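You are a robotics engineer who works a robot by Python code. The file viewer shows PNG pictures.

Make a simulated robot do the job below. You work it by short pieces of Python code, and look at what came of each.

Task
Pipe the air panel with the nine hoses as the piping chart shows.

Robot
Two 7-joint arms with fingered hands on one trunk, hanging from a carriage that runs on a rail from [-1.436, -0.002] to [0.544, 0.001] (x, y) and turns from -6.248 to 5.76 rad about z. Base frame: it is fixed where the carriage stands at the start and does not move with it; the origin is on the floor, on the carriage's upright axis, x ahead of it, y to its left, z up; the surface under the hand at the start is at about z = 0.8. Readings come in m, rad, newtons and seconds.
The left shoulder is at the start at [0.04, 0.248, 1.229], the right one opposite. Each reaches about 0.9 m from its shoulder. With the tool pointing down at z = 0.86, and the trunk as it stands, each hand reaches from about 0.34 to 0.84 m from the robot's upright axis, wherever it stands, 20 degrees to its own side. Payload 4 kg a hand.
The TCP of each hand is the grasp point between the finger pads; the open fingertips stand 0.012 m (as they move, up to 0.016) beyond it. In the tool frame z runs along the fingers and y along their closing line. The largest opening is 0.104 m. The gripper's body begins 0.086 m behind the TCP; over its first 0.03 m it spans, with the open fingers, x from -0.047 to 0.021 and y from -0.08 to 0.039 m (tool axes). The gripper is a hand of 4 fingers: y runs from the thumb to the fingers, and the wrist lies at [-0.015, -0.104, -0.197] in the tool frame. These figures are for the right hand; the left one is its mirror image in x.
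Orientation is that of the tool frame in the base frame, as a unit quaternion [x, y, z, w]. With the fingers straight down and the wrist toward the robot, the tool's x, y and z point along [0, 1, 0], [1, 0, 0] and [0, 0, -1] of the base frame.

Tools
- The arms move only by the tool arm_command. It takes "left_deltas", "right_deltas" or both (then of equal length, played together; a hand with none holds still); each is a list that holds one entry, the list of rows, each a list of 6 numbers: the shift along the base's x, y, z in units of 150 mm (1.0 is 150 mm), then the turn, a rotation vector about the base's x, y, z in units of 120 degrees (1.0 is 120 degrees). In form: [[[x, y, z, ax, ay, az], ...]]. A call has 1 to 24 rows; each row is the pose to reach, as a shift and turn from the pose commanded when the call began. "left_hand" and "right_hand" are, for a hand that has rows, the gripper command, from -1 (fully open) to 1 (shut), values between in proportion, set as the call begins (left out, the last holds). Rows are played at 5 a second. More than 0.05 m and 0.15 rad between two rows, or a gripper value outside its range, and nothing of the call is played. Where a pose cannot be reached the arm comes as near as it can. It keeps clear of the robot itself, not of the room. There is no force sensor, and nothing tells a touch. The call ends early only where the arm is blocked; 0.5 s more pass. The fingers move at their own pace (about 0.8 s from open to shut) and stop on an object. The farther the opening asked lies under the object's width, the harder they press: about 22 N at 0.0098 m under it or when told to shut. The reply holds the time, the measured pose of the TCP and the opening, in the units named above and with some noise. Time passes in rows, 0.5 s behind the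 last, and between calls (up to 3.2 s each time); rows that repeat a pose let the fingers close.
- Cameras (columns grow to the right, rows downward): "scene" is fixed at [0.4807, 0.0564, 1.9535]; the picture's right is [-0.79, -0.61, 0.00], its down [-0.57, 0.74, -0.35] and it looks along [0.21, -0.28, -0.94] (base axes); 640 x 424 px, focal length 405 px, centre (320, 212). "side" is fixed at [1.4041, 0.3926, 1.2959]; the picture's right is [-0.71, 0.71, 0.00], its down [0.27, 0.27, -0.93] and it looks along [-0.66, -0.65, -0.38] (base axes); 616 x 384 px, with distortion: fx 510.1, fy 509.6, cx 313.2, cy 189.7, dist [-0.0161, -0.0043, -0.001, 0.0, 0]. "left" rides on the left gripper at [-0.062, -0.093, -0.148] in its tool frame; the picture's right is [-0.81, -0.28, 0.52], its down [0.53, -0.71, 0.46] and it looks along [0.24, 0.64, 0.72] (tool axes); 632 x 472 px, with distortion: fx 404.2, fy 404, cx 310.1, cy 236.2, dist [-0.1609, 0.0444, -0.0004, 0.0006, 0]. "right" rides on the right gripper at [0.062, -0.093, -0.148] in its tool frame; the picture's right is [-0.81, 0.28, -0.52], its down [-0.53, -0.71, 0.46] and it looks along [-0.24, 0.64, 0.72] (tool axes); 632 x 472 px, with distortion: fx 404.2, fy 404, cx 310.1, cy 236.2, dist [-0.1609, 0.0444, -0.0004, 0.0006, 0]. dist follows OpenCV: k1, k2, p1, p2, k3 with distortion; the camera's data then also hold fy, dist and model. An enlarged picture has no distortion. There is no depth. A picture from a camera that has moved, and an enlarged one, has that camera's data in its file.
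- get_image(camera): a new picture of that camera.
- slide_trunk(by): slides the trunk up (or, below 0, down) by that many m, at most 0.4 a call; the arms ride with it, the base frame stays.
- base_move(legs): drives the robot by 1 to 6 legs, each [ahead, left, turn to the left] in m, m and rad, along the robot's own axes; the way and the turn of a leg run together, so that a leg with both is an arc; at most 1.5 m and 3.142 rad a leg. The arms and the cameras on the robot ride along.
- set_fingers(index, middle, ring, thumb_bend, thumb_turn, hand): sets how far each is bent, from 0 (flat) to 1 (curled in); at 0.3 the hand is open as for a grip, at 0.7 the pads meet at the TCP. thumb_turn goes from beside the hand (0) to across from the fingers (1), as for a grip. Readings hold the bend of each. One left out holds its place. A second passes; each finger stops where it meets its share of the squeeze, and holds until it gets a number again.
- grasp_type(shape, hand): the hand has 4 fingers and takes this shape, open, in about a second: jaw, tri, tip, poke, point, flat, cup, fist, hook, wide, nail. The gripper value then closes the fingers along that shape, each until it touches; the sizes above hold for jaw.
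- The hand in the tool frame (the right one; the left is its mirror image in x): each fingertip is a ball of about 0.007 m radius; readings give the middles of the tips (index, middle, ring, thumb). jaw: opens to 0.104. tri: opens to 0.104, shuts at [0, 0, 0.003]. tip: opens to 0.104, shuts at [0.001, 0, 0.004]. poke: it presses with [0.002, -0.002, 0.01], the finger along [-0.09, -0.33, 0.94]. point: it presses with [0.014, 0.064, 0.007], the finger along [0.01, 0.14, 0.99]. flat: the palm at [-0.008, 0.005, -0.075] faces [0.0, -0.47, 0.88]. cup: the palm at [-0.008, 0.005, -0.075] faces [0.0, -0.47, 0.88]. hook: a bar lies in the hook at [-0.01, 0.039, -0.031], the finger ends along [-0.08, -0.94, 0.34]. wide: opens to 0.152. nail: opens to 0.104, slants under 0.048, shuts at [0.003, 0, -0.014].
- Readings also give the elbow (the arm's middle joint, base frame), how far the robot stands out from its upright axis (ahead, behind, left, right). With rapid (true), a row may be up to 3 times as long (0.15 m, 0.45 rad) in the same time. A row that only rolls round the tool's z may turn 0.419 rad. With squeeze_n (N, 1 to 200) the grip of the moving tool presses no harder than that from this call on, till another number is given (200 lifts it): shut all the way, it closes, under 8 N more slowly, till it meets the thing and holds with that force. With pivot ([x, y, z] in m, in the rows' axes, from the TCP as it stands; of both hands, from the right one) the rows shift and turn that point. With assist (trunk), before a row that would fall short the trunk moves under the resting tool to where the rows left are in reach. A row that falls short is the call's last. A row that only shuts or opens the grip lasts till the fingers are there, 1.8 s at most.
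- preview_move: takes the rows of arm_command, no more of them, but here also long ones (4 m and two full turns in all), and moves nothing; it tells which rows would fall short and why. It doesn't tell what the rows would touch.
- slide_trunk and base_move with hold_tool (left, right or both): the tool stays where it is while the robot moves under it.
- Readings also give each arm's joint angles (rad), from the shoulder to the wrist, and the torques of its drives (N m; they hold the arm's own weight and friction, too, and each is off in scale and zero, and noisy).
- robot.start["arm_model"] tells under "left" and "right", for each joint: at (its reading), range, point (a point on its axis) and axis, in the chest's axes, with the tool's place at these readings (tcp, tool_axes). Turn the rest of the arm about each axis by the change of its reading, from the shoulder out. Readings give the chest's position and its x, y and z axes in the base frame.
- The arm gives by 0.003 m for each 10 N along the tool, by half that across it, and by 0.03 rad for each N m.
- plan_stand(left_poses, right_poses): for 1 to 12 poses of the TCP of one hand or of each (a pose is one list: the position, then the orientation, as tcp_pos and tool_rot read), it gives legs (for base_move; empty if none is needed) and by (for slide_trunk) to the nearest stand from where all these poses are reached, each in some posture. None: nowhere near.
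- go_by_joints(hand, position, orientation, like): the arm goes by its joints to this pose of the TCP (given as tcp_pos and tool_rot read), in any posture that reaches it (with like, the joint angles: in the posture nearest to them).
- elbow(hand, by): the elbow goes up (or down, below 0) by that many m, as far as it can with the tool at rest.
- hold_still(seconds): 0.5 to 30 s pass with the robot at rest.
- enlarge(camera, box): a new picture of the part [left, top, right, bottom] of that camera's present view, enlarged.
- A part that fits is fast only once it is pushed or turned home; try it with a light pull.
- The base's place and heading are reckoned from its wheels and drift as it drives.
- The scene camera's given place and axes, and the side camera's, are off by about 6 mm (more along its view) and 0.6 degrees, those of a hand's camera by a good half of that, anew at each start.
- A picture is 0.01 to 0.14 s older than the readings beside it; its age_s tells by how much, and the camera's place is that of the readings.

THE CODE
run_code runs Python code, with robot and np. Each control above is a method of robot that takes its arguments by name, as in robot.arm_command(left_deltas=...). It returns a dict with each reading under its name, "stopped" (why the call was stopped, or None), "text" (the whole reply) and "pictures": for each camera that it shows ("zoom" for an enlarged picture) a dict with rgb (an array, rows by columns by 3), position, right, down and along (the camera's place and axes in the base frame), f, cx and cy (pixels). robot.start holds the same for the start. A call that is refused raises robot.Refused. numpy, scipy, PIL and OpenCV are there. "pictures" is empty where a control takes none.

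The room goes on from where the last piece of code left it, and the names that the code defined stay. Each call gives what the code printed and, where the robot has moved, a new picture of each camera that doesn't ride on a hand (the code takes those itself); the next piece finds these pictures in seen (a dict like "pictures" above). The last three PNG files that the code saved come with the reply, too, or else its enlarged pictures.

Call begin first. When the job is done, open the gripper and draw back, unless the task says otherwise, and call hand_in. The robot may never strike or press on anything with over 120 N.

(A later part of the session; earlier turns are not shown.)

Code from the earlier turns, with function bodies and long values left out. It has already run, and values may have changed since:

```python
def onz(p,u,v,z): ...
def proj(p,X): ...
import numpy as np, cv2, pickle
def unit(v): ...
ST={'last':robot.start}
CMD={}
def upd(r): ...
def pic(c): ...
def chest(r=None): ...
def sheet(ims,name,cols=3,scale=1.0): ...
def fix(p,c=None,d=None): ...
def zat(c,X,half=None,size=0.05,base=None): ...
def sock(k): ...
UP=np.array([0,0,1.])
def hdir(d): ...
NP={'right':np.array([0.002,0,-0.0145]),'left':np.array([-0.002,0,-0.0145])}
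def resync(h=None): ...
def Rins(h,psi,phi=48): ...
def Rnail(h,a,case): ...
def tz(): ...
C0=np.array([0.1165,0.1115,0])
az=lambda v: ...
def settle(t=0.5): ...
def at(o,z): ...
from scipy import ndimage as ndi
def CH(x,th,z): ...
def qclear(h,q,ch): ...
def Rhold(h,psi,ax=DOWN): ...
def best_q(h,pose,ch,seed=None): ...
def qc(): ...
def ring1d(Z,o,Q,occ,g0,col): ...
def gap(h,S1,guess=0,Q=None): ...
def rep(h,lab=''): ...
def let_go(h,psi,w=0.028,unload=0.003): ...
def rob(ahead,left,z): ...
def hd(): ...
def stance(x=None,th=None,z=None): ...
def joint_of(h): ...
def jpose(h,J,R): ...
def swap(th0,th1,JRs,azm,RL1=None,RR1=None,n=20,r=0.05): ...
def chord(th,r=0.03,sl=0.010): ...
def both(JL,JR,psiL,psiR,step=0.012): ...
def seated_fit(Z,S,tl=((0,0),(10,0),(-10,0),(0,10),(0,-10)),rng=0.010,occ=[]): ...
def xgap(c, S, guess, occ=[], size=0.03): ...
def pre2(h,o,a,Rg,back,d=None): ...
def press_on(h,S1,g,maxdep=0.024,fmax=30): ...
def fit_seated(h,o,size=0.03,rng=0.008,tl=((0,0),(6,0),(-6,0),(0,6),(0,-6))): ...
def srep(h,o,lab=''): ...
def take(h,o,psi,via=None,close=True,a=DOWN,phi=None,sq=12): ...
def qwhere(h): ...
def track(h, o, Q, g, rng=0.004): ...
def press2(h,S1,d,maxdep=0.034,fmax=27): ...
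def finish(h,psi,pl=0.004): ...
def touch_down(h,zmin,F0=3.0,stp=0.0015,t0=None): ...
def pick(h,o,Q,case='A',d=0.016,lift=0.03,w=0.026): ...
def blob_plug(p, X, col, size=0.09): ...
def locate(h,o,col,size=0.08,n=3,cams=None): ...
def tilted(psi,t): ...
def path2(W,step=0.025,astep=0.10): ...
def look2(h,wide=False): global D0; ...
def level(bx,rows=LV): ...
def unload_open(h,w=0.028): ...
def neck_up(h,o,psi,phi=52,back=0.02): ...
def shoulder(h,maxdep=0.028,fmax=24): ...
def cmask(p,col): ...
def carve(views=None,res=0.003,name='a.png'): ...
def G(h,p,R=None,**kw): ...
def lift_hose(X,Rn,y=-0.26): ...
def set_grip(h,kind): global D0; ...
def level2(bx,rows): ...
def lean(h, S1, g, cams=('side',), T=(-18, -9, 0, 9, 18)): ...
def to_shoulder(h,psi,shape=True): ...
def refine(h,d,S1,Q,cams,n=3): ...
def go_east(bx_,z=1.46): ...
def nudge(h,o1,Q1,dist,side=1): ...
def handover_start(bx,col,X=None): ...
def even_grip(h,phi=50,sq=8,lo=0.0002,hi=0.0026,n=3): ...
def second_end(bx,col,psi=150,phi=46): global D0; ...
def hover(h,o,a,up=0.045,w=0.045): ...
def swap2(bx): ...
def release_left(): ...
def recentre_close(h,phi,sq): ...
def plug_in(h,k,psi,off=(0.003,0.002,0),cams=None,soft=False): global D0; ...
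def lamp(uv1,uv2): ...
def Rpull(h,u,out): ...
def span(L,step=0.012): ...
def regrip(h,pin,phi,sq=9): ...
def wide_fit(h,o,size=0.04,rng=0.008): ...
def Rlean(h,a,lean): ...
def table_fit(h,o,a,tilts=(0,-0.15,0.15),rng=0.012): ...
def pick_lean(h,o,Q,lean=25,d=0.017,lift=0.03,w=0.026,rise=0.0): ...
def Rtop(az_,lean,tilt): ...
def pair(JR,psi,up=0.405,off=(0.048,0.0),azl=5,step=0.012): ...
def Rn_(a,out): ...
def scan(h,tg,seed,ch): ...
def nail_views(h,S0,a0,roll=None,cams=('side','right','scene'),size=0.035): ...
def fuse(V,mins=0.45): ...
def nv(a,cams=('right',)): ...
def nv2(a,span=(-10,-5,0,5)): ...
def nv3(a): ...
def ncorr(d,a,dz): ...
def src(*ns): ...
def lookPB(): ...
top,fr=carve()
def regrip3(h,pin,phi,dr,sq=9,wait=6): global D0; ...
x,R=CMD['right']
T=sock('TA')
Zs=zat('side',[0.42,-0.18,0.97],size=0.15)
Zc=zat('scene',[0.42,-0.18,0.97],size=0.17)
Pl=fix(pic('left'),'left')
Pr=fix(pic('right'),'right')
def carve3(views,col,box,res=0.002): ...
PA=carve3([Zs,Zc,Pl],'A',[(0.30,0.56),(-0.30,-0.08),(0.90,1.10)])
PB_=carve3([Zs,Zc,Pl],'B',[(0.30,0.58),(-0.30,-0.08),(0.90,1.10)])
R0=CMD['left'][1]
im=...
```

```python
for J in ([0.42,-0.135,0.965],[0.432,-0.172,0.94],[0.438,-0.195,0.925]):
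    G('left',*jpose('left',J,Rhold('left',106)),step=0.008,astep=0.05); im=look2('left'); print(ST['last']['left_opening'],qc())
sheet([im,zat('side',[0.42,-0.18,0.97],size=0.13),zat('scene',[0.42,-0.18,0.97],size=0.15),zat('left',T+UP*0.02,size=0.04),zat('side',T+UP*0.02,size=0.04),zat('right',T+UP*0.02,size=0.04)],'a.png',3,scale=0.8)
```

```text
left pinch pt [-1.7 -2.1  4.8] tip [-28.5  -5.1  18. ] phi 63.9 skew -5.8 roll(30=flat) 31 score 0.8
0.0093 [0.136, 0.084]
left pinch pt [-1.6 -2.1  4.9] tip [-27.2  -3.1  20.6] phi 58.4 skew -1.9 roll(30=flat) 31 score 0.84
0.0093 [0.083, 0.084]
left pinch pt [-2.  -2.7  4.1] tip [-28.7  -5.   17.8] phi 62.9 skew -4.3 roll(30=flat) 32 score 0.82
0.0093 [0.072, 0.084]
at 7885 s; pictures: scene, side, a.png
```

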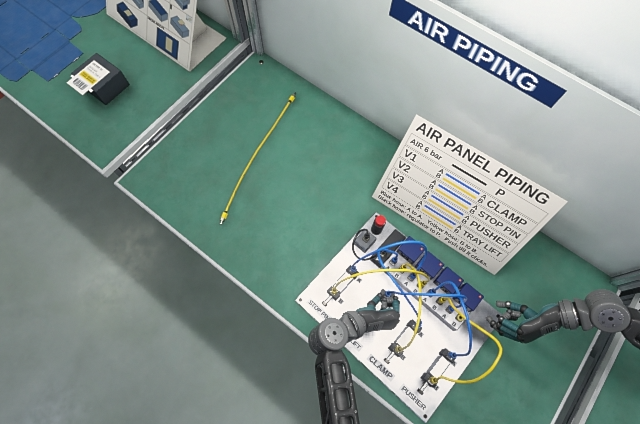

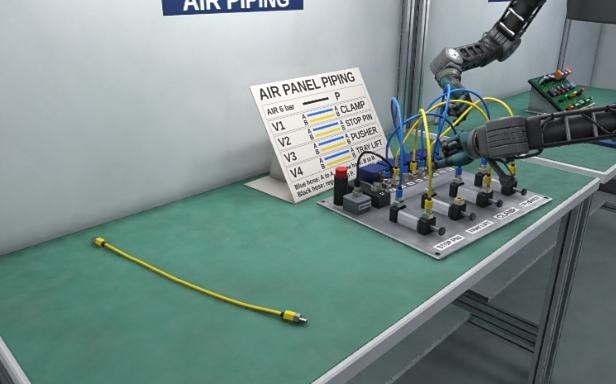

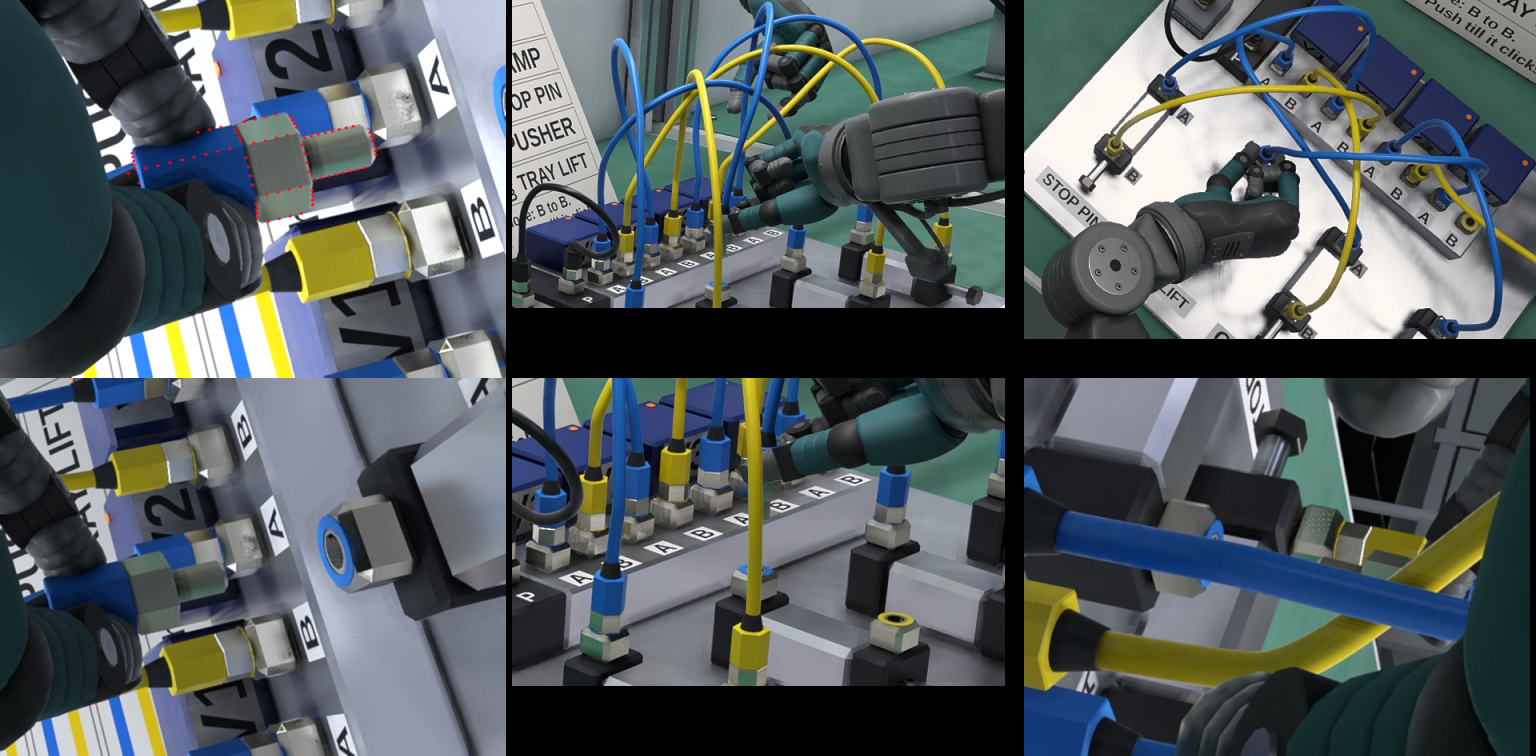

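```python
print(best_q('right',(np.array([0.15,-0.325,0.99]),Rins('right',157,60)),chest(),ST['last']['right_joint angles']))
G('right',[0.16,-0.33,0.985],step=0.015); G('right',[0.15,-0.325,0.99],Rins('right',157,60),step=0.015,astep=0.08); print(qwhere('right'))
sheet([pic('right'),zat('right',T+UP*0.02,size=0.04)],'a.png',2)
```

```text
([-0.7, 0.67, -0.06, 2.36, 1.02, -0.44, -1.86], np.float64(0.0001), 0.15, 0.105)
[(0.098, [-0.276, -0.348, 1.123], 0.055, 3), (0.103, [-0.392, -0.344, 1.133], 0.06, 2), (0.131, [-0.16, -0.351, 1.112], 0.055, 4)]
at 7888 s; pictures: scene, side, a.png
```

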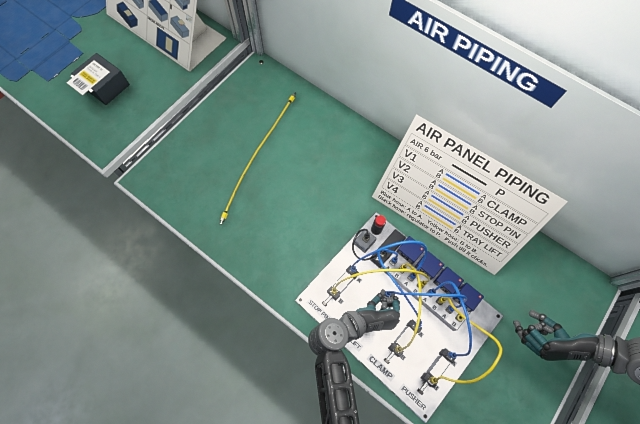

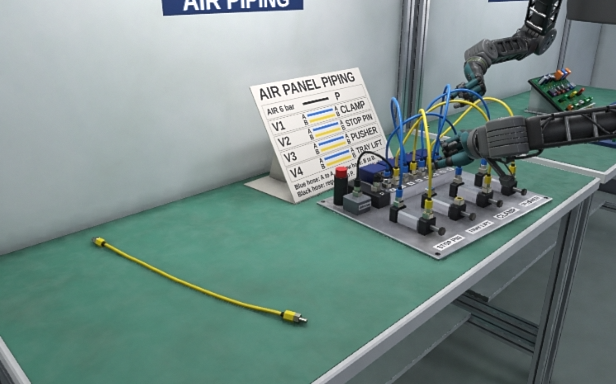

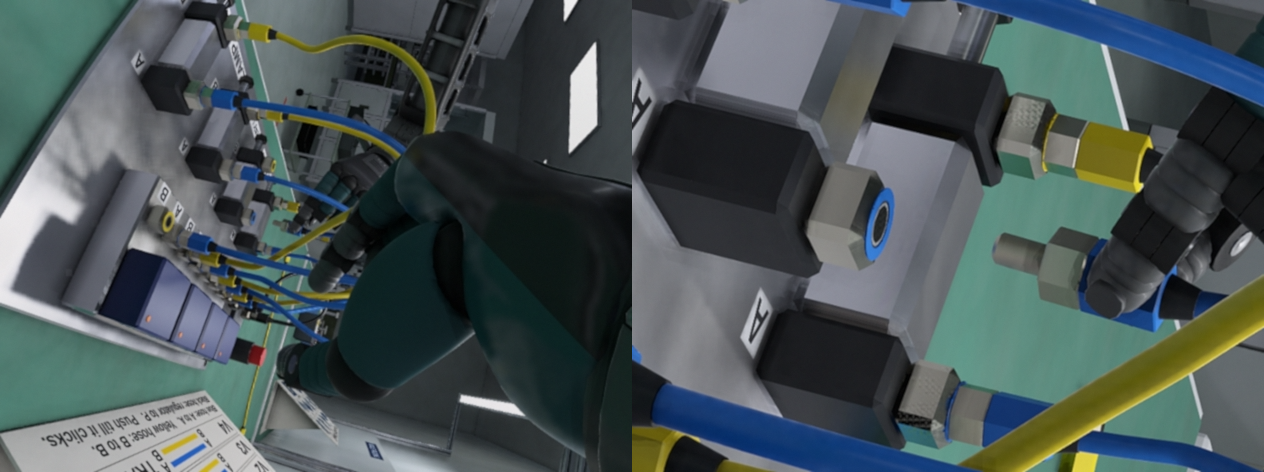

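```python
print(qwhere('left'))
st,S1,d=plug_in('left','TA',106,cams=('right',)); print(st,qwhere('left'))
```

```text
[(0.072, [0.477, -0.013, 0.936], 0.025, 6), (0.099, [0.452, -0.069, 0.996], 0.04, 7), (0.126, [0.491, -0.008, 1.027], 0.055, 5)]
left pinch pt [-2.2 -3.   3.7] tip [-28.7  -4.9  17.5] phi 62.5 skew -3.6 roll(30=flat) 32 score 0.82
 own d [-0.4  1.2  8.8] ring 0.93 0.97 tilt [-1.  -0.8]
  right d [-3.2 -3.2  9.8] ring 0.84 plug 0.75 
 fused d [-0.7 -1.9  8.4] n 2
left pinch pt [-2.2 -3.   3.6] tip [-28.8  -4.9  17.4] phi 62.6 skew -3.6 roll(30=flat) 32 score 0.82
 own d [0.5 4.4 3.8] ring 0.92 0.996 tilt [0.2 0.1]
  right d [-1.1 -0.6  4.1] ring 0.78 plug 0.66 
 fused d [-0.   0.4  3.2] n 2
socket off [2.6 1.5 0. ]
in 5 F [0.2 0.6 2.5] moved [ 0.6 -0.4 -3.4] gap 9.8 0.81 0.56 tilt [ 0.7 -3.1] slip -0.0
in 9 F [-1.4  2.4  7.1] moved [ 1.6 -0.5 -5.9] gap 6.3 0.77 0.52 tilt [ 0.1 -1.5] slip -0.3
in 13 F [-1.3  3.5 11.4] moved [ 0.9 -1.4 -9.4] gap 5.3 0.8 0.52 tilt [ 1.7 -0.4] slip -0.9
in 17 F [-3.7  5.9 17.4] moved [  1.   -1.3 -10.7] gap 4.6 0.75 0.51 tilt [1.5 1.5] slip -1.8
in 21 F [-3.2  5.9 17.1] moved [  1.2  -1.1 -14.2] gap 0.4 0.8 0.54 tilt [ 0.1 -2.3] slip -2.1
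in 24 F [-3.2  7.6 18.9] moved [  1.1  -0.2 -16.7] gap 0.3 0.84 0.49 tilt [-0.  -2.6] slip -4.4
home
home [(0.037, [0.474, -0.012, 0.879], 0.025, 6), (0.047, [0.45, -0.064, 0.943], 0.04, 7), (0.078, [0.487, 0.001, 0.969], 0.055, 5)]
at 7899 s; pictures: scene, side, a.png
```

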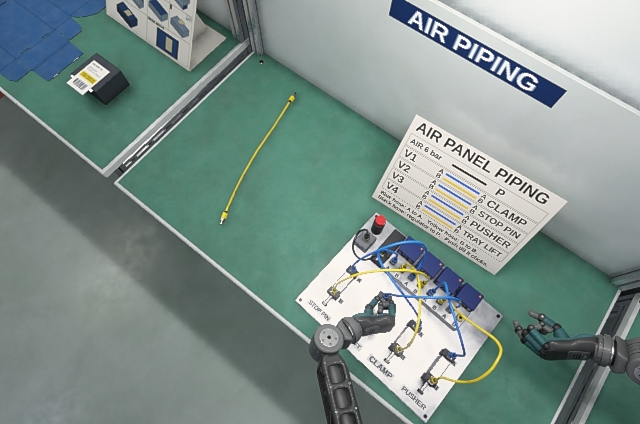

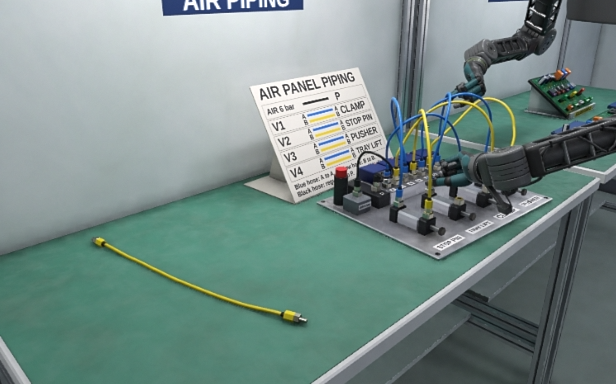

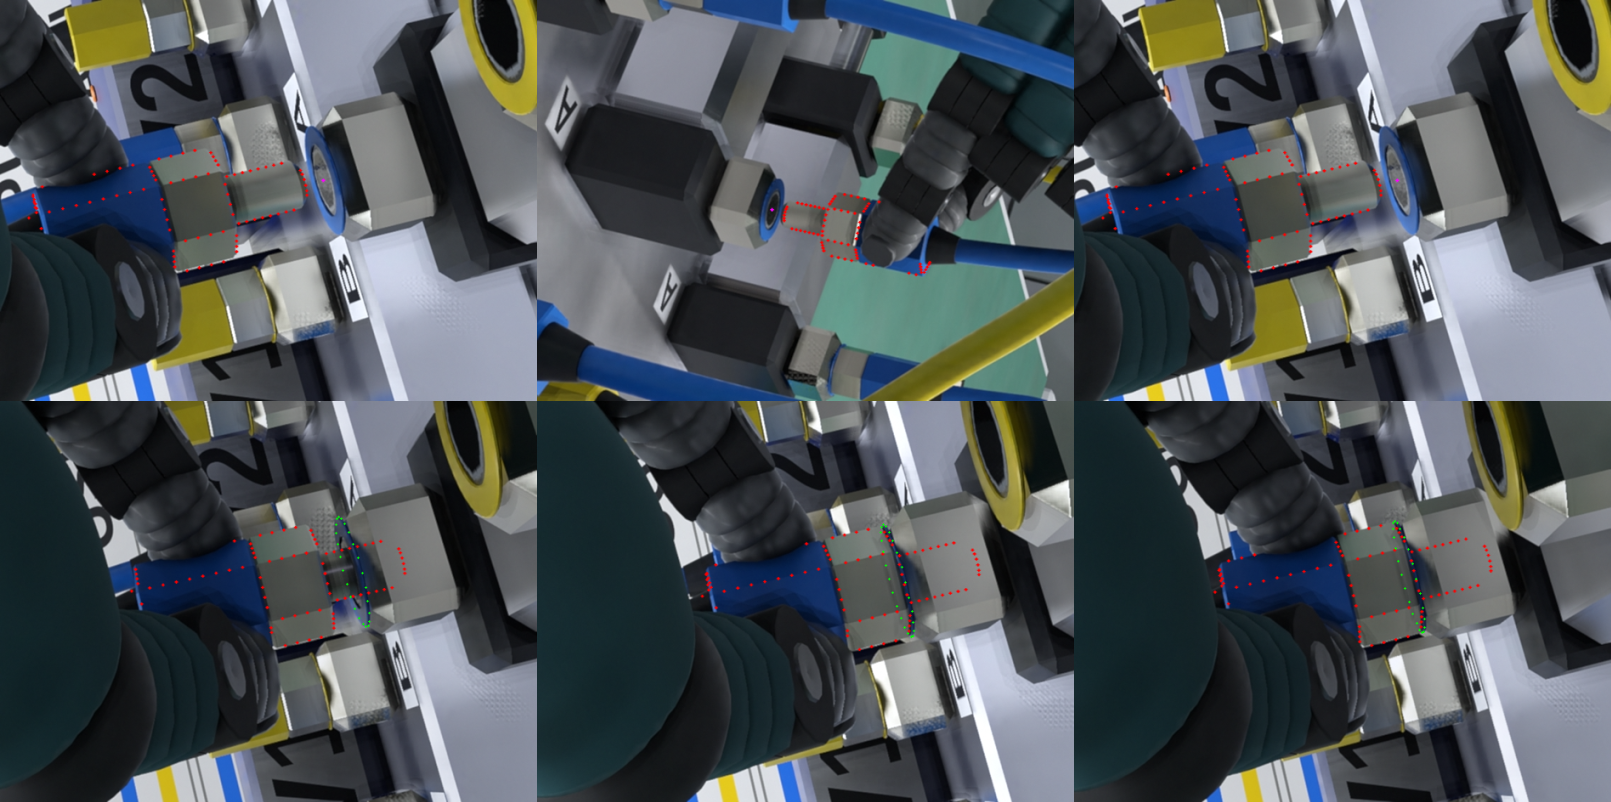

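```python
ok,ims=finish('left',106,pl=0.006); print(ok)
x,R=CMD['left']; G('left',x+hdir(100)*0.06+UP*0.03,step=0.015); G('left',[0.41,0.0,1.02],step=0.02)
ims+= [zat('right',T+UP*0.02,size=0.03)]
sheet(ims,'a.png',3,scale=0.8)
```

```text
pull F [  3.9  -2.8 -12. ] gap 0.5 0.78 0.51 tilt [-0.4 -4.4]
free gap 0.4 0.79 0.64 tilt [-1.1 -1.2]
True
at 7910 s; pictures: scene, side, a.png
```

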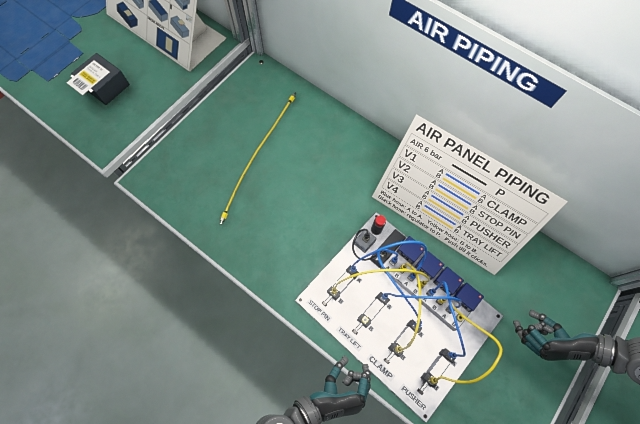

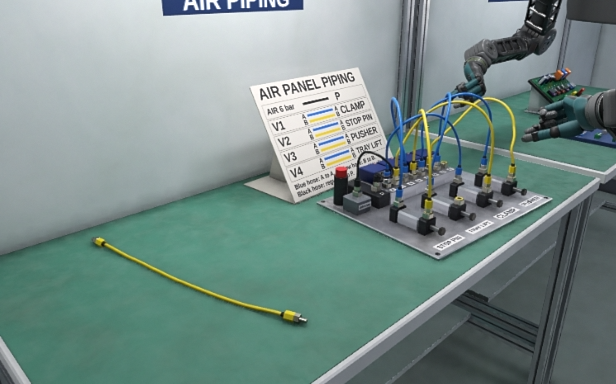

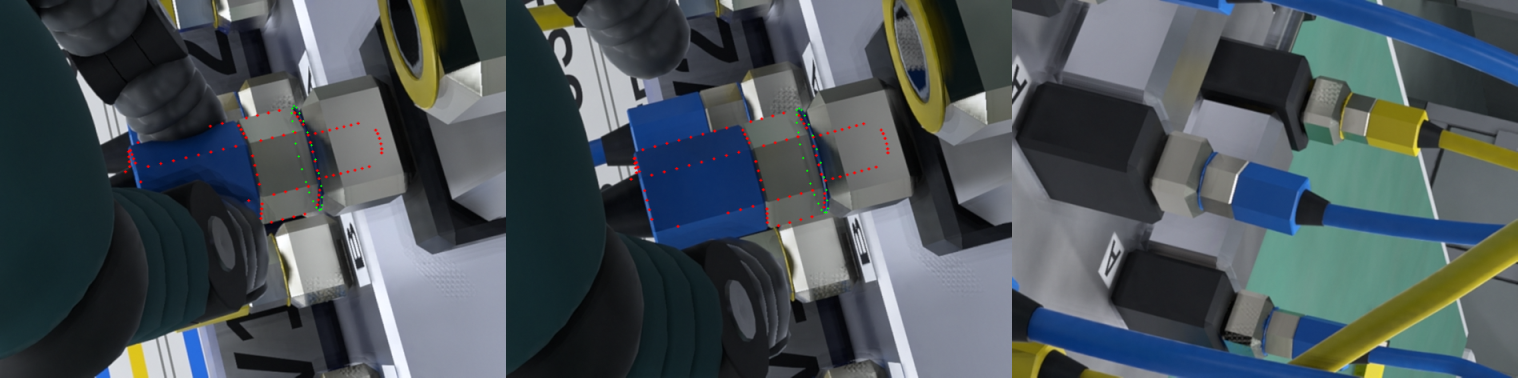

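```python
G('left',[0.36,0.06,1.12],Rins('left',100,55),step=0.02,astep=0.08)
G('right',[0.12,-0.33,1.12],Rins('right',175,55),step=0.02,astep=0.08); print(qwhere('right'))
C0=[0.33,-0.2,0.97]
Zs=zat('side',C0,size=0.17); Zc=zat('scene',C0,size=0.22); Pl=fix(pic('left'),'left'); Pr=fix(pic('right'),'right')
sheet([Zs,Zc,Pl,Pr],'a.png',2)
top,fr=carve([Zs,Zc,Pl]); sheet([top,fr],'b.png',2)
```

```text
NOT MOVED right hand would fall short: row 2 (row 2: joint 4 at its end (1 is at the shoulder); short by 0.055 m and 0.14 rad; the last pose is in reach with the trunk moved by 0.05 m; with assist the robot looks for a place from which the rows are in reach)
right fingertips at the last pose, as now bent (base frame): [[0.126, -0.308, 1.118], [0.087, -0.33, 1.154], [0.089, -0.334, 1.173], [0.121, -0.353, 1.118]]
Traceback (most recent call last):
  File "code829", line 2, in <module>
    G('right',[0.12,-0.33,1.12],Rins('right',175,55),step=0.02,astep=0.08); print(qwhere('right'))
    ~^^^^^^^^^^^^^^^^^^^^^^^^^^^^^^^^^^^^^^^^^^^^^^^^^^^^^^^^^^^^^^^^^^^^^
  File "code624", line 3, in G
    if r is None or r['bad']: raise RuntimeError('move of '+h+' failed')
                              ^^^^^^^^^^^^^^^^^^^^^^^^^^^^^^^^^^^^^^^^^^
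RuntimeError: move of right failed
at 7911 s; pictures: scene, side
```

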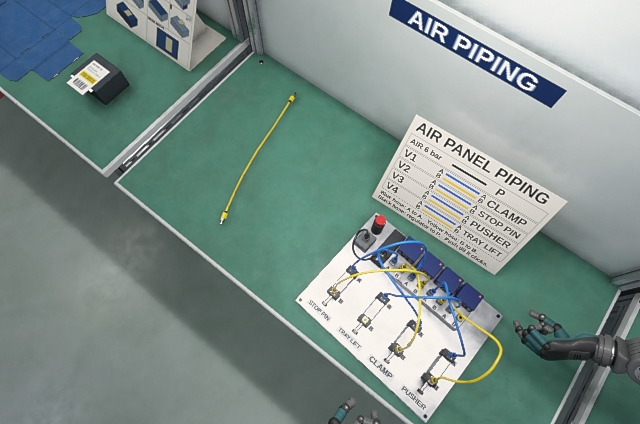

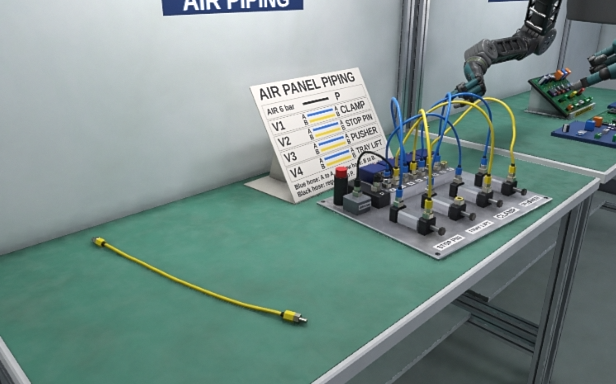

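```python
stance(None,None,1.46); G('right',[0.17,-0.35,1.13],Rins('right',180,52),step=0.02,astep=0.08); print(qwhere('right'))
G('left',[0.36,0.06,1.12],Rins('left',100,55),step=0.02,astep=0.08)
C0=[0.33,-0.2,0.97]
Zs=zat('side',C0,size=0.17); Zc=zat('scene',C0,size=0.22); Pl=fix(pic('left'),'left'); Pr=fix(pic('right'),'right')
sheet([Zs,Zc,Pl,Pr],'a.png',2)
top,fr=carve([Zs,Zc,Pl]); sheet([top,fr],'b.png',2)
```

```text
stance [-0.1139, 0.0022, -0.434] 1.4605 [0.473, 0.156]
[(0.046, [-0.098, -0.459, 1.266], 0.055, 4), (0.081, [-0.214, -0.46, 1.268], 0.055, 3), (0.093, [0.022, -0.458, 1.263], 0.055, 5)]
at 7917 s; pictures: scene, side, a.png, b.png
```

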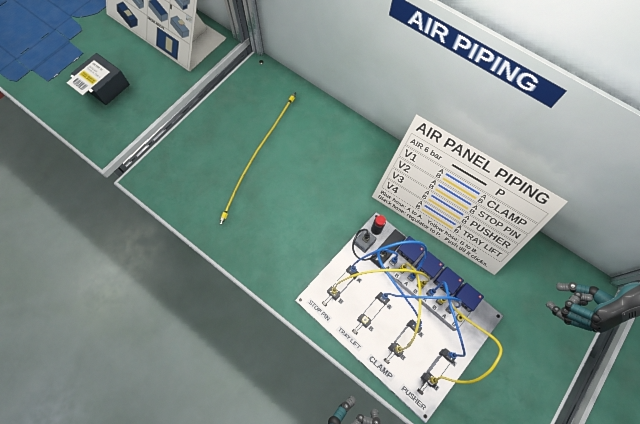

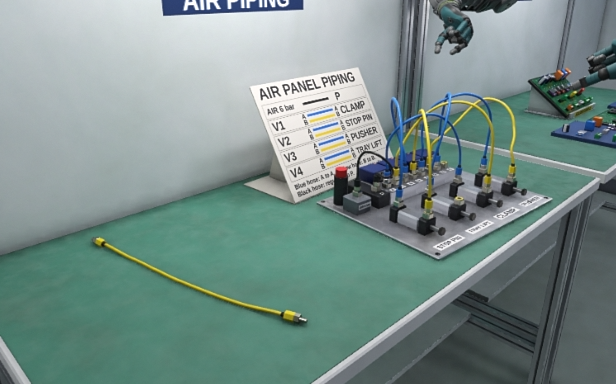

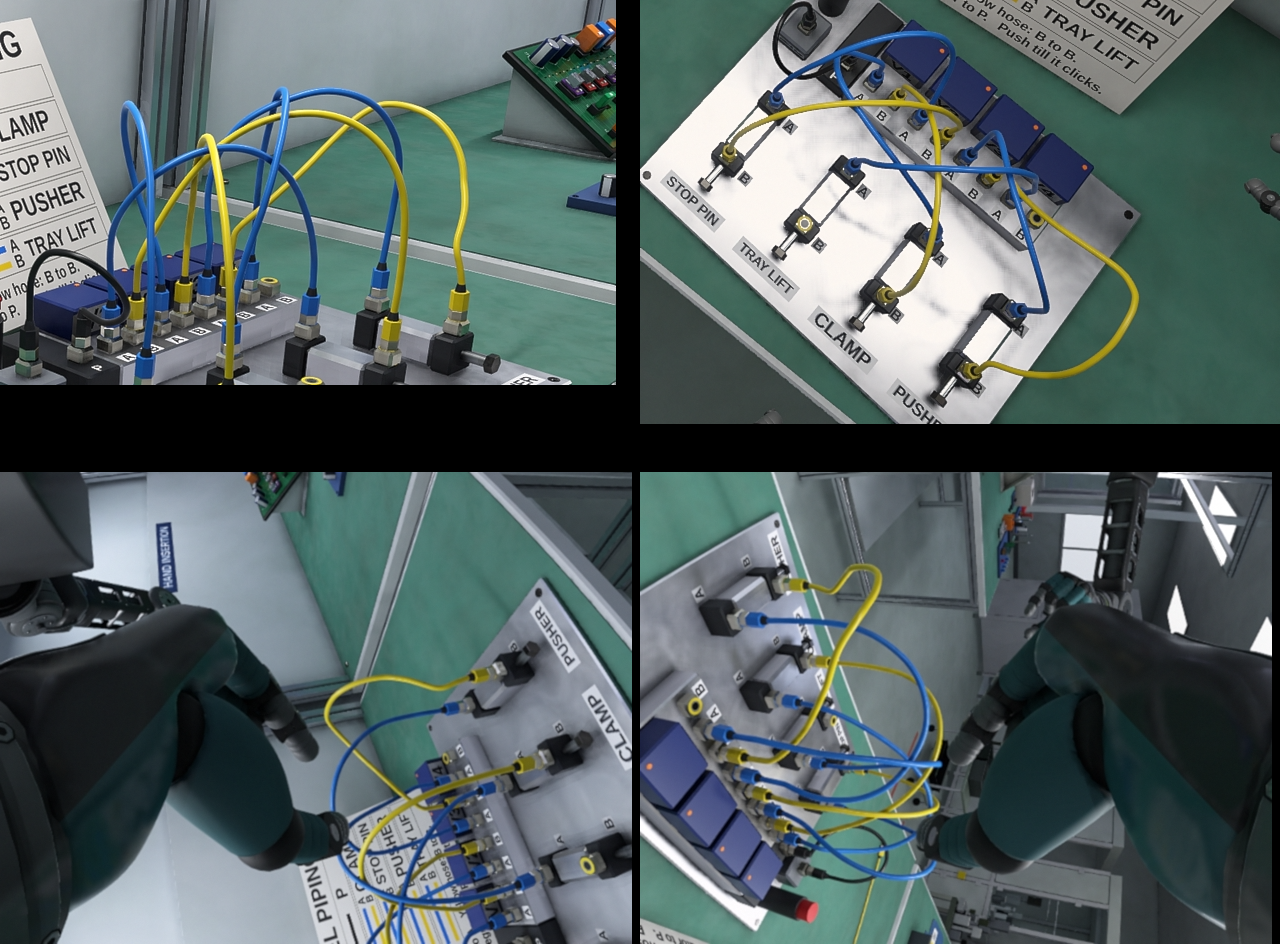

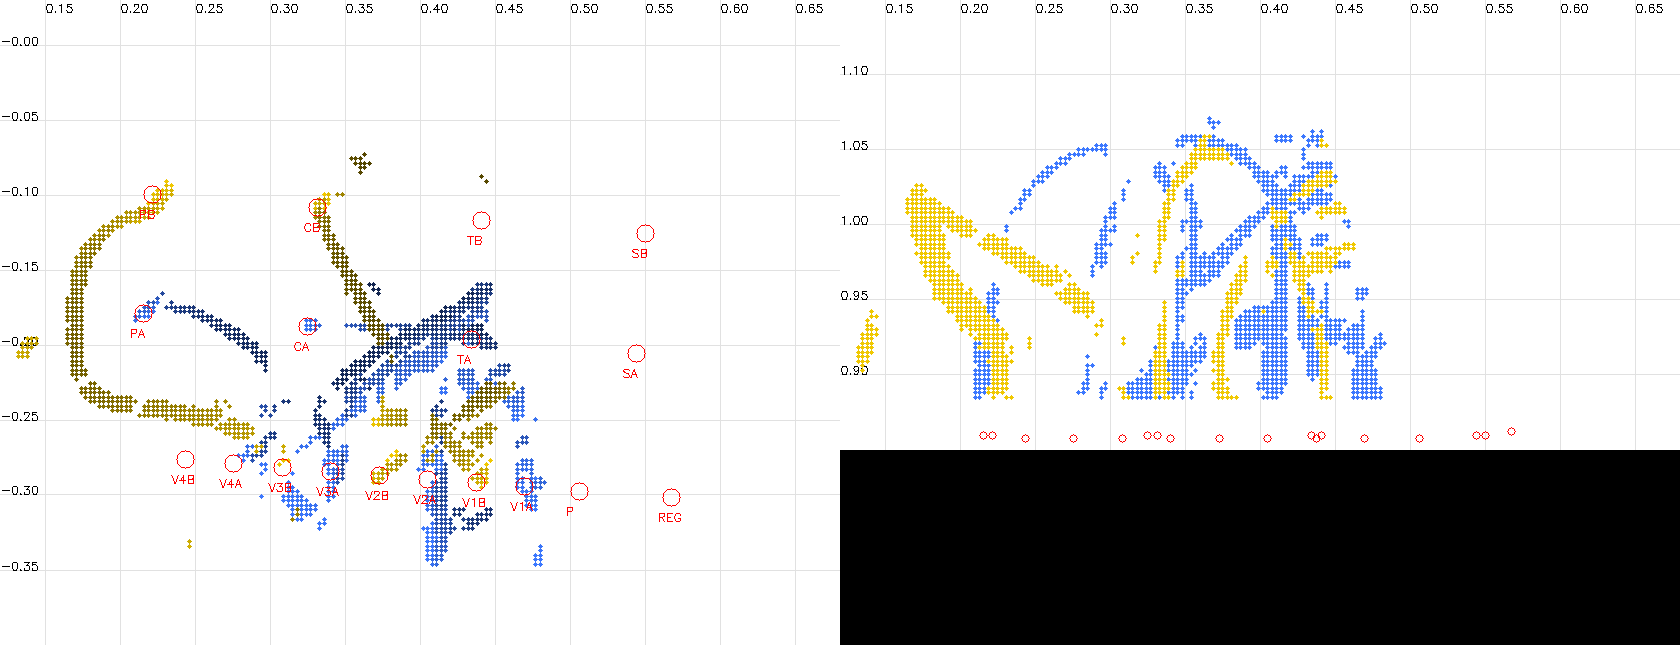

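```python
stance(None,-14,None)
r=G('right',rob(0.44,-0.20,1.27),Rins('right',hd()+196,48),step=0.035); print(r['right_elbow'],qwhere('right'))
r=upd(robot.elbow(hand='right',by=-0.10)); resync('right'); print(r['right_joint angles'],r['right_elbow'],qwhere('right'))
r=G('left',[0.38,0.07,1.12],Rnail('left',hdir(110),'A'),step=0.03,astep=0.12); print(r['left_joint angles'])
q=np.array(ST['last']['right_joint angles']); cl=[round(float(qclear('right',q,CH(x_,hd(),tz()))),3) for x_ in np.arange(-0.1,0.46,0.05)]; print(cl)
if min(cl)>0.06:
    stance(0.44,None,None)
    r=upd(robot.elbow(hand='right',by=0.06)); resync('right'); print(r['right_elbow'],qwhere('right'),qc())
upd(robot.grasp_type(shape='nail',hand='left')); upd(robot.grasp_type(shape='tri',hand='right'))
ST['col']='B'
Z=zat('side',[0.95,-0.10,0.807],size=0.04); sheet([Z],'a.png',1)
```

```text
stance [-0.1157, 0.0021, -0.244] 1.4594999999999998 [0.433, 0.036]
[-0.1852, -0.5361, 1.3194] [(-0.004, [-0.186, -0.541, 1.319], 0.06, 2), (0.01, [-0.082, -0.498, 1.35], 0.055, 3), (0.059, [-0.17, -0.454, 1.361], 0.06, 1)]
[-0.03, 0.764, 0.138, 2.382, 1.445, -1.265, -1.513] [-0.1661, -0.4784, 1.2277] [(0.034, [-0.163, -0.478, 1.227], 0.06, 2), (0.054, [-0.067, -0.456, 1.288], 0.055, 3), (0.096, [-0.154, -0.41, 1.297], 0.06, 1)]
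[0.038, 0.031, -0.337, 2.171, -0.473, -1.759, 0.745]
[0.031, 0.023, 0.032, 0.057, 0.091, 0.118, 0.118, 0.118, 0.118, 0.118, 0.118, 0.118]
at 7930 s; pictures: scene, side, a.png
```

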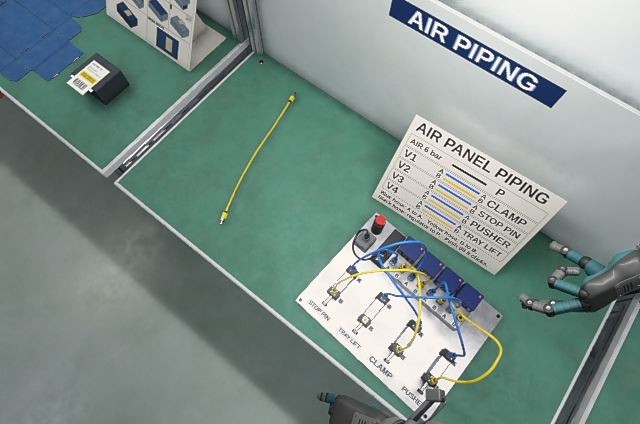

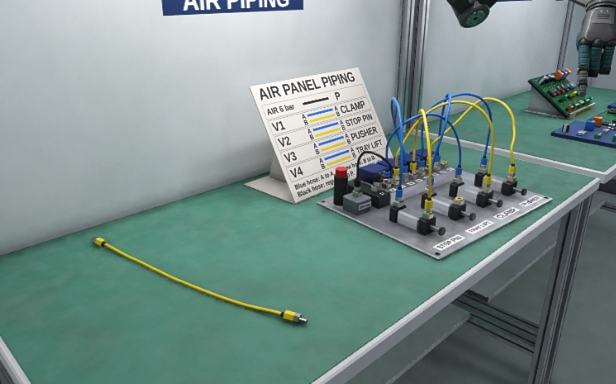

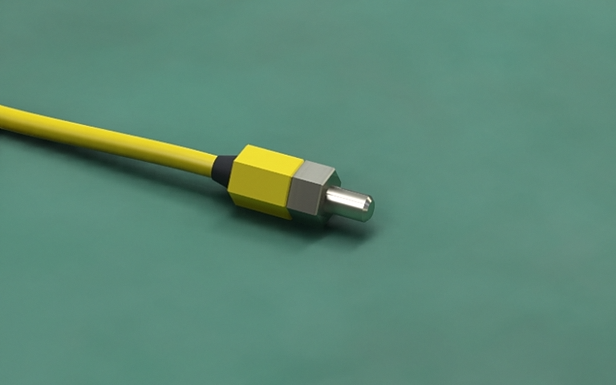

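```python
r=upd(robot.elbow(hand='right',by=-0.05)); resync('right'); print(r['right_joint angles'],r['right_elbow'],qwhere('right'))
q=np.array(ST['last']['right_joint angles']); cl=[round(float(qclear('right',q,CH(x_,hd(),tz()))),3) for x_ in np.arange(-0.1,0.46,0.05)]; print(cl)
if min(cl)>0.06:
    stance(0.44,None,None)
    r=upd(robot.elbow(hand='right',by=0.06)); resync('right'); print(r['right_elbow'],qwhere('right'),qc())
o=onz(Z,325,198,0.807); nk=onz(Z,218,169,0.807); a=unit(o-nk); print(o,nk,az(a))
```

```text
[0.017, 0.527, 0.182, 2.382, 1.34, -1.487, -1.553] [-0.1402, -0.4221, 1.1815] [(0.08, [-0.138, -0.423, 1.182], 0.06, 2), (0.094, [-0.05, -0.419, 1.258], 0.055, 3), (0.13, [-0.136, -0.372, 1.265], 0.06, 1)]
[0.079, 0.08, 0.093, 0.117, 0.148, 0.153, 0.143, 0.142, 0.142, 0.142, 0.142, 0.142]
stance [0.4405, 0.0008, -0.244] 1.4594999999999998 [0.327, 0.143]
[0.3818, -0.4891, 1.2423] [(0.104, [0.383, -0.491, 1.244], 0.06, 2), (0.136, [0.481, -0.464, 1.3], 0.055, 3), (0.163, [0.579, -0.437, 1.356], 0.055, 4)] [0.327, 0.104]
[ 0.9481 -0.0954  0.807 ] [ 0.9595 -0.1244  0.807 ] 111.5
at 7938 s; pictures: scene, side
```

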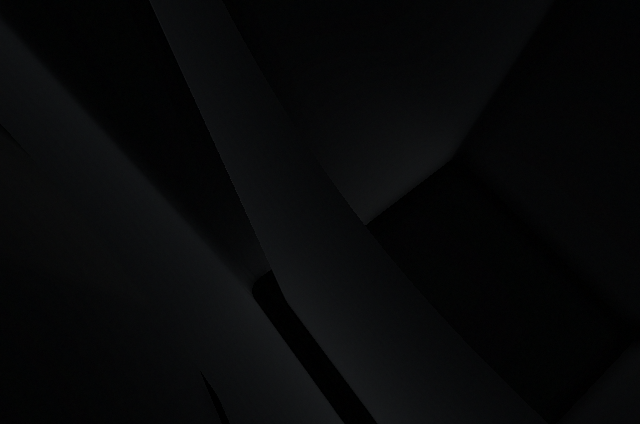

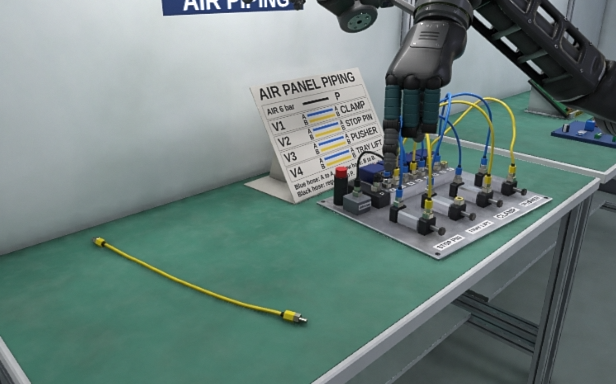

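```python
q=np.array(ST['last']['right_joint angles']); print([round(float(qclear('right',q,CH(0.44,th_,z_))),3) for th_,z_ in ((-22,1.46),(-22,1.34),(-14,1.34),(-18,1.36))])
Rn=Rnail('left',a,'A'); g=o-a*0.016-Rn@NP['left']; g[2]=0.7915
for th_,z_ in ((-22,1.34),(-14,1.34),(-18,1.36)): print(best_q('left',(g,Rn),CH(0.44,th_,z_),ST['last']['left_joint angles']))
```

```text
[0.117, 0.063, 0.052, 0.068]
([0.15, -0.15, -0.43, 1.34, -0.69, -1.34, 1.3], np.float64(0.0001), 0.25, 0.092)
([0.23, -0.23, -0.53, 1.19, -0.69, -1.29, 1.3], np.float64(0.0), 0.17, 0.092)
([0.2, -0.19, -0.48, 1.2, -0.7, -1.27, 1.33], np.float64(0.0), 0.21, 0.092)
at 7938 s; pictures: none, as the robot has not moved
```

```python
stance(None,-22,1.345); print(qwhere('right'),qwhere('left'))
o1,Q1,s,im=hover('left',o,a)
o1b,Q1b,sb,imb=table_fit('left',o1,Q1[:,2])
sheet([im,imb],'a.png',2)
```

```text
stance [0.4422, 0.0025, -0.39] 1.3445 [0.22, 0.067]
[(0.067, [0.313, -0.476, 1.127], 0.06, 2), (0.116, [0.415, -0.464, 1.184], 0.055, 3), (0.148, [0.516, -0.452, 1.24], 0.055, 4)] [(0.22, [0.61, 0.201, 1.022], 0.06, 2), (0.245, [0.684, 0.133, 1.082], 0.055, 3), (0.288, [0.757, 0.064, 1.141], 0.055, 4)]
[0.283, 0.066, -0.71, 1.463, -0.412, -1.559, 1.443] [0.135, 0.068]
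plug [ 0.9466 -0.0961  0.8069] moved [-1.5 -0.8 -0.1] axis [-0.37  0.93  0.02] corner tilt -1 score 0.85
plug [ 0.9465 -0.0962  0.807 ] [-0.37  0.93  0.02] score 0.85 corner from top (30=flat up) 29
at 7948 s; pictures: scene, side, a.png
```

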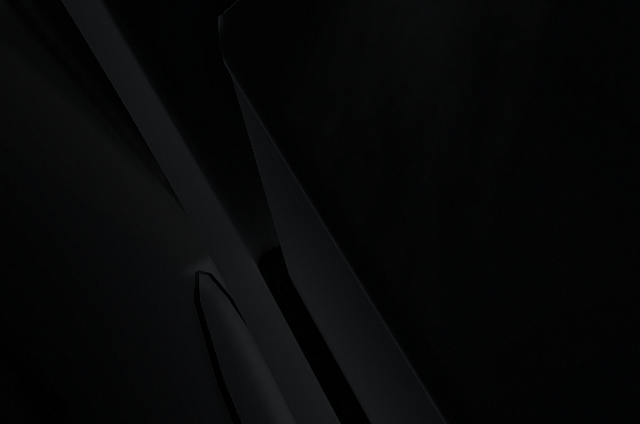

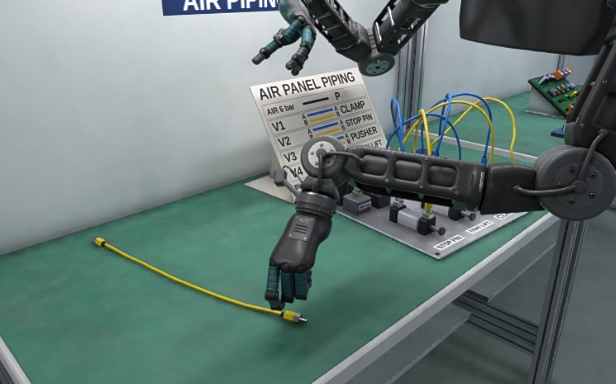

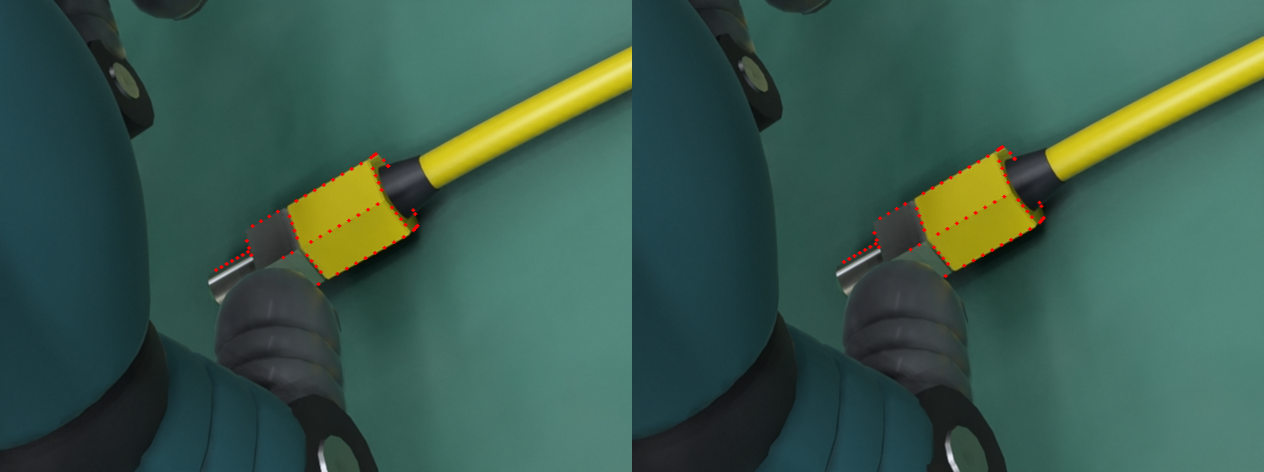

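```python
pick('left',o1,Q1,w=0.026); print(ST['last']['left_fingertips'])
x,R=CMD['left']; sheet([zat('left',x+R@NP['left'],size=0.035),zat('side',x+R@NP['left'],size=0.04)],'a.png',2)
```

```text
pick F [-3.   3.2  6.4] dz 0.4 opening 0.0112 0.0083
[[-0.0043, 0.0103, -0.0141], [0.0094, -0.0022, -0.0589], [0.0253, -0.0037, -0.0655], [-0.0033, -0.0125, -0.0166]]
at 7958 s; pictures: scene, side, a.png
```

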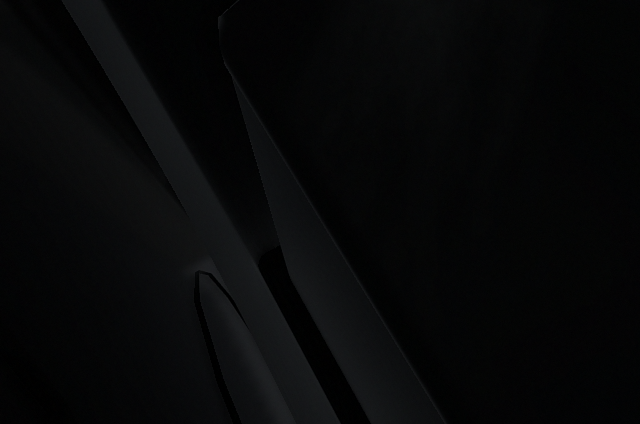

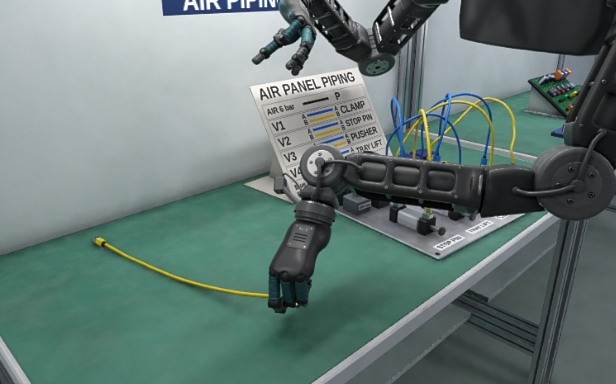

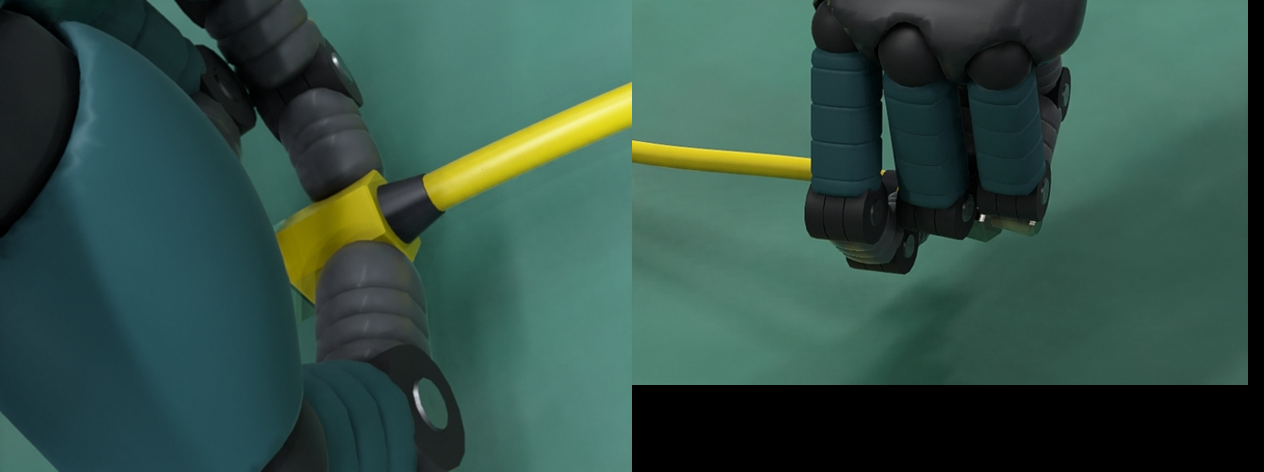

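```python
o2,ims=handover_start(0.34,'B',X=0.98); print(o2,ST['last']['left_opening'],ST['last']['left_fingertips']); sheet(ims,'a.png',2)
```

```text
stance [0.4422, 0.0025, -0.39] 1.4505 [0.227, 0.119]
[1.424, -0.003, -1.375, 1.527, 0.103, -2.014, 1.499] 0.008 [0.284, 0.139]
stance [0.3416, -0.0001, -0.241] 1.4465 [0.341, 0.12]
  [ 0.8996 -0.3036  0.9424] [0.0068, 0.0068]
  [ 0.8652 -0.3225  0.9414] [0.0052, 0.0052]
[ 0.8824 -0.3131  0.9239] 0.0081 [[-0.0039, 0.0103, -0.0135], [0.0094, -0.0022, -0.0589], [0.0253, -0.0037, -0.0655], [-0.0024, -0.013, -0.015]]
at 7990 s; pictures: scene, side, a.png
```

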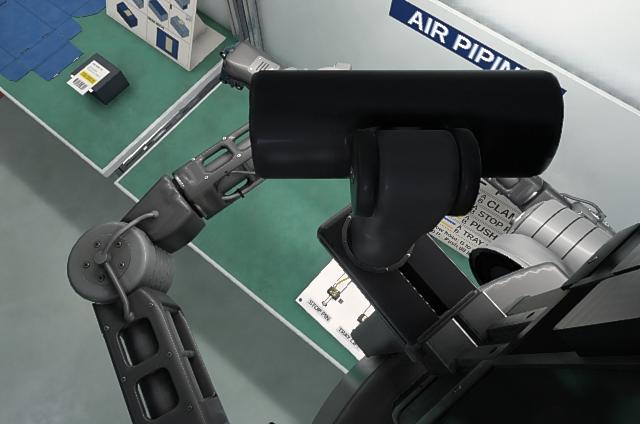

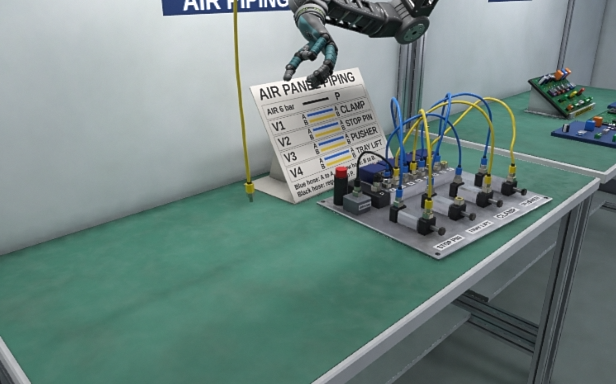

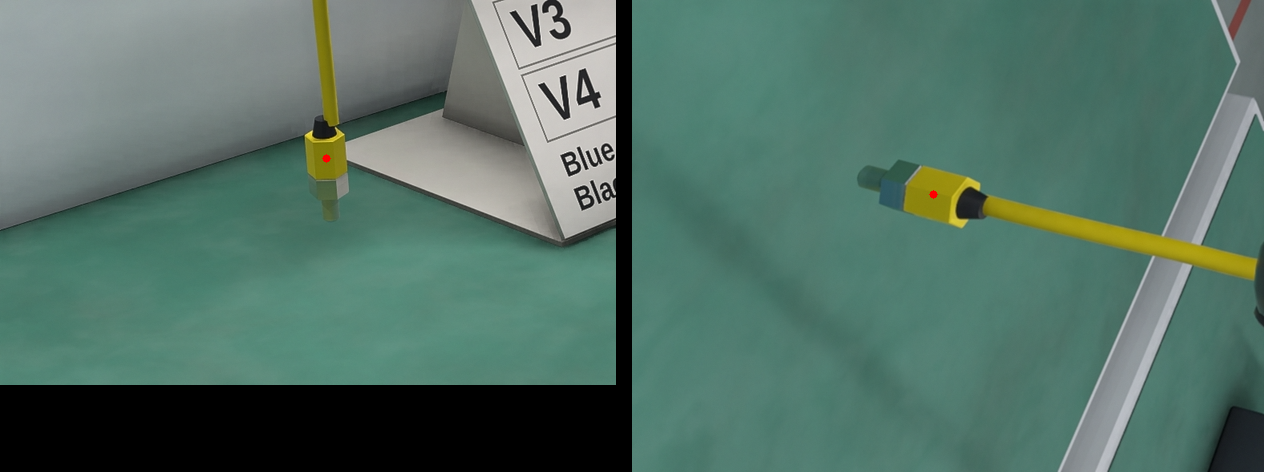

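```python
settle(22)
o2,ims=locate('right',o2,'B',0.075,n=4); print(o2,ST['last']['left_opening'],ST['last']['left_fingertips']); sheet(ims,'a.png',2)
```

```text
[ 0.8989 -0.3206  0.9407] [0.0002, 0.0002]
  [ 0.8989 -0.3206  0.9407] [0.0002, 0.0002]
  [ 0.8989 -0.3206  0.9407] [0.0002, 0.0002]
  [ 0.8989 -0.3206  0.9407] [0.0002, 0.0002]
[ 0.8989 -0.3206  0.9227] 0.0074 [[-0.0025, 0.0095, -0.0139], [0.0094, -0.0022, -0.0589], [0.0253, -0.0037, -0.0655], [-0.0032, -0.0126, -0.0153]]
at 8017 s; pictures: scene, side, a.png
```

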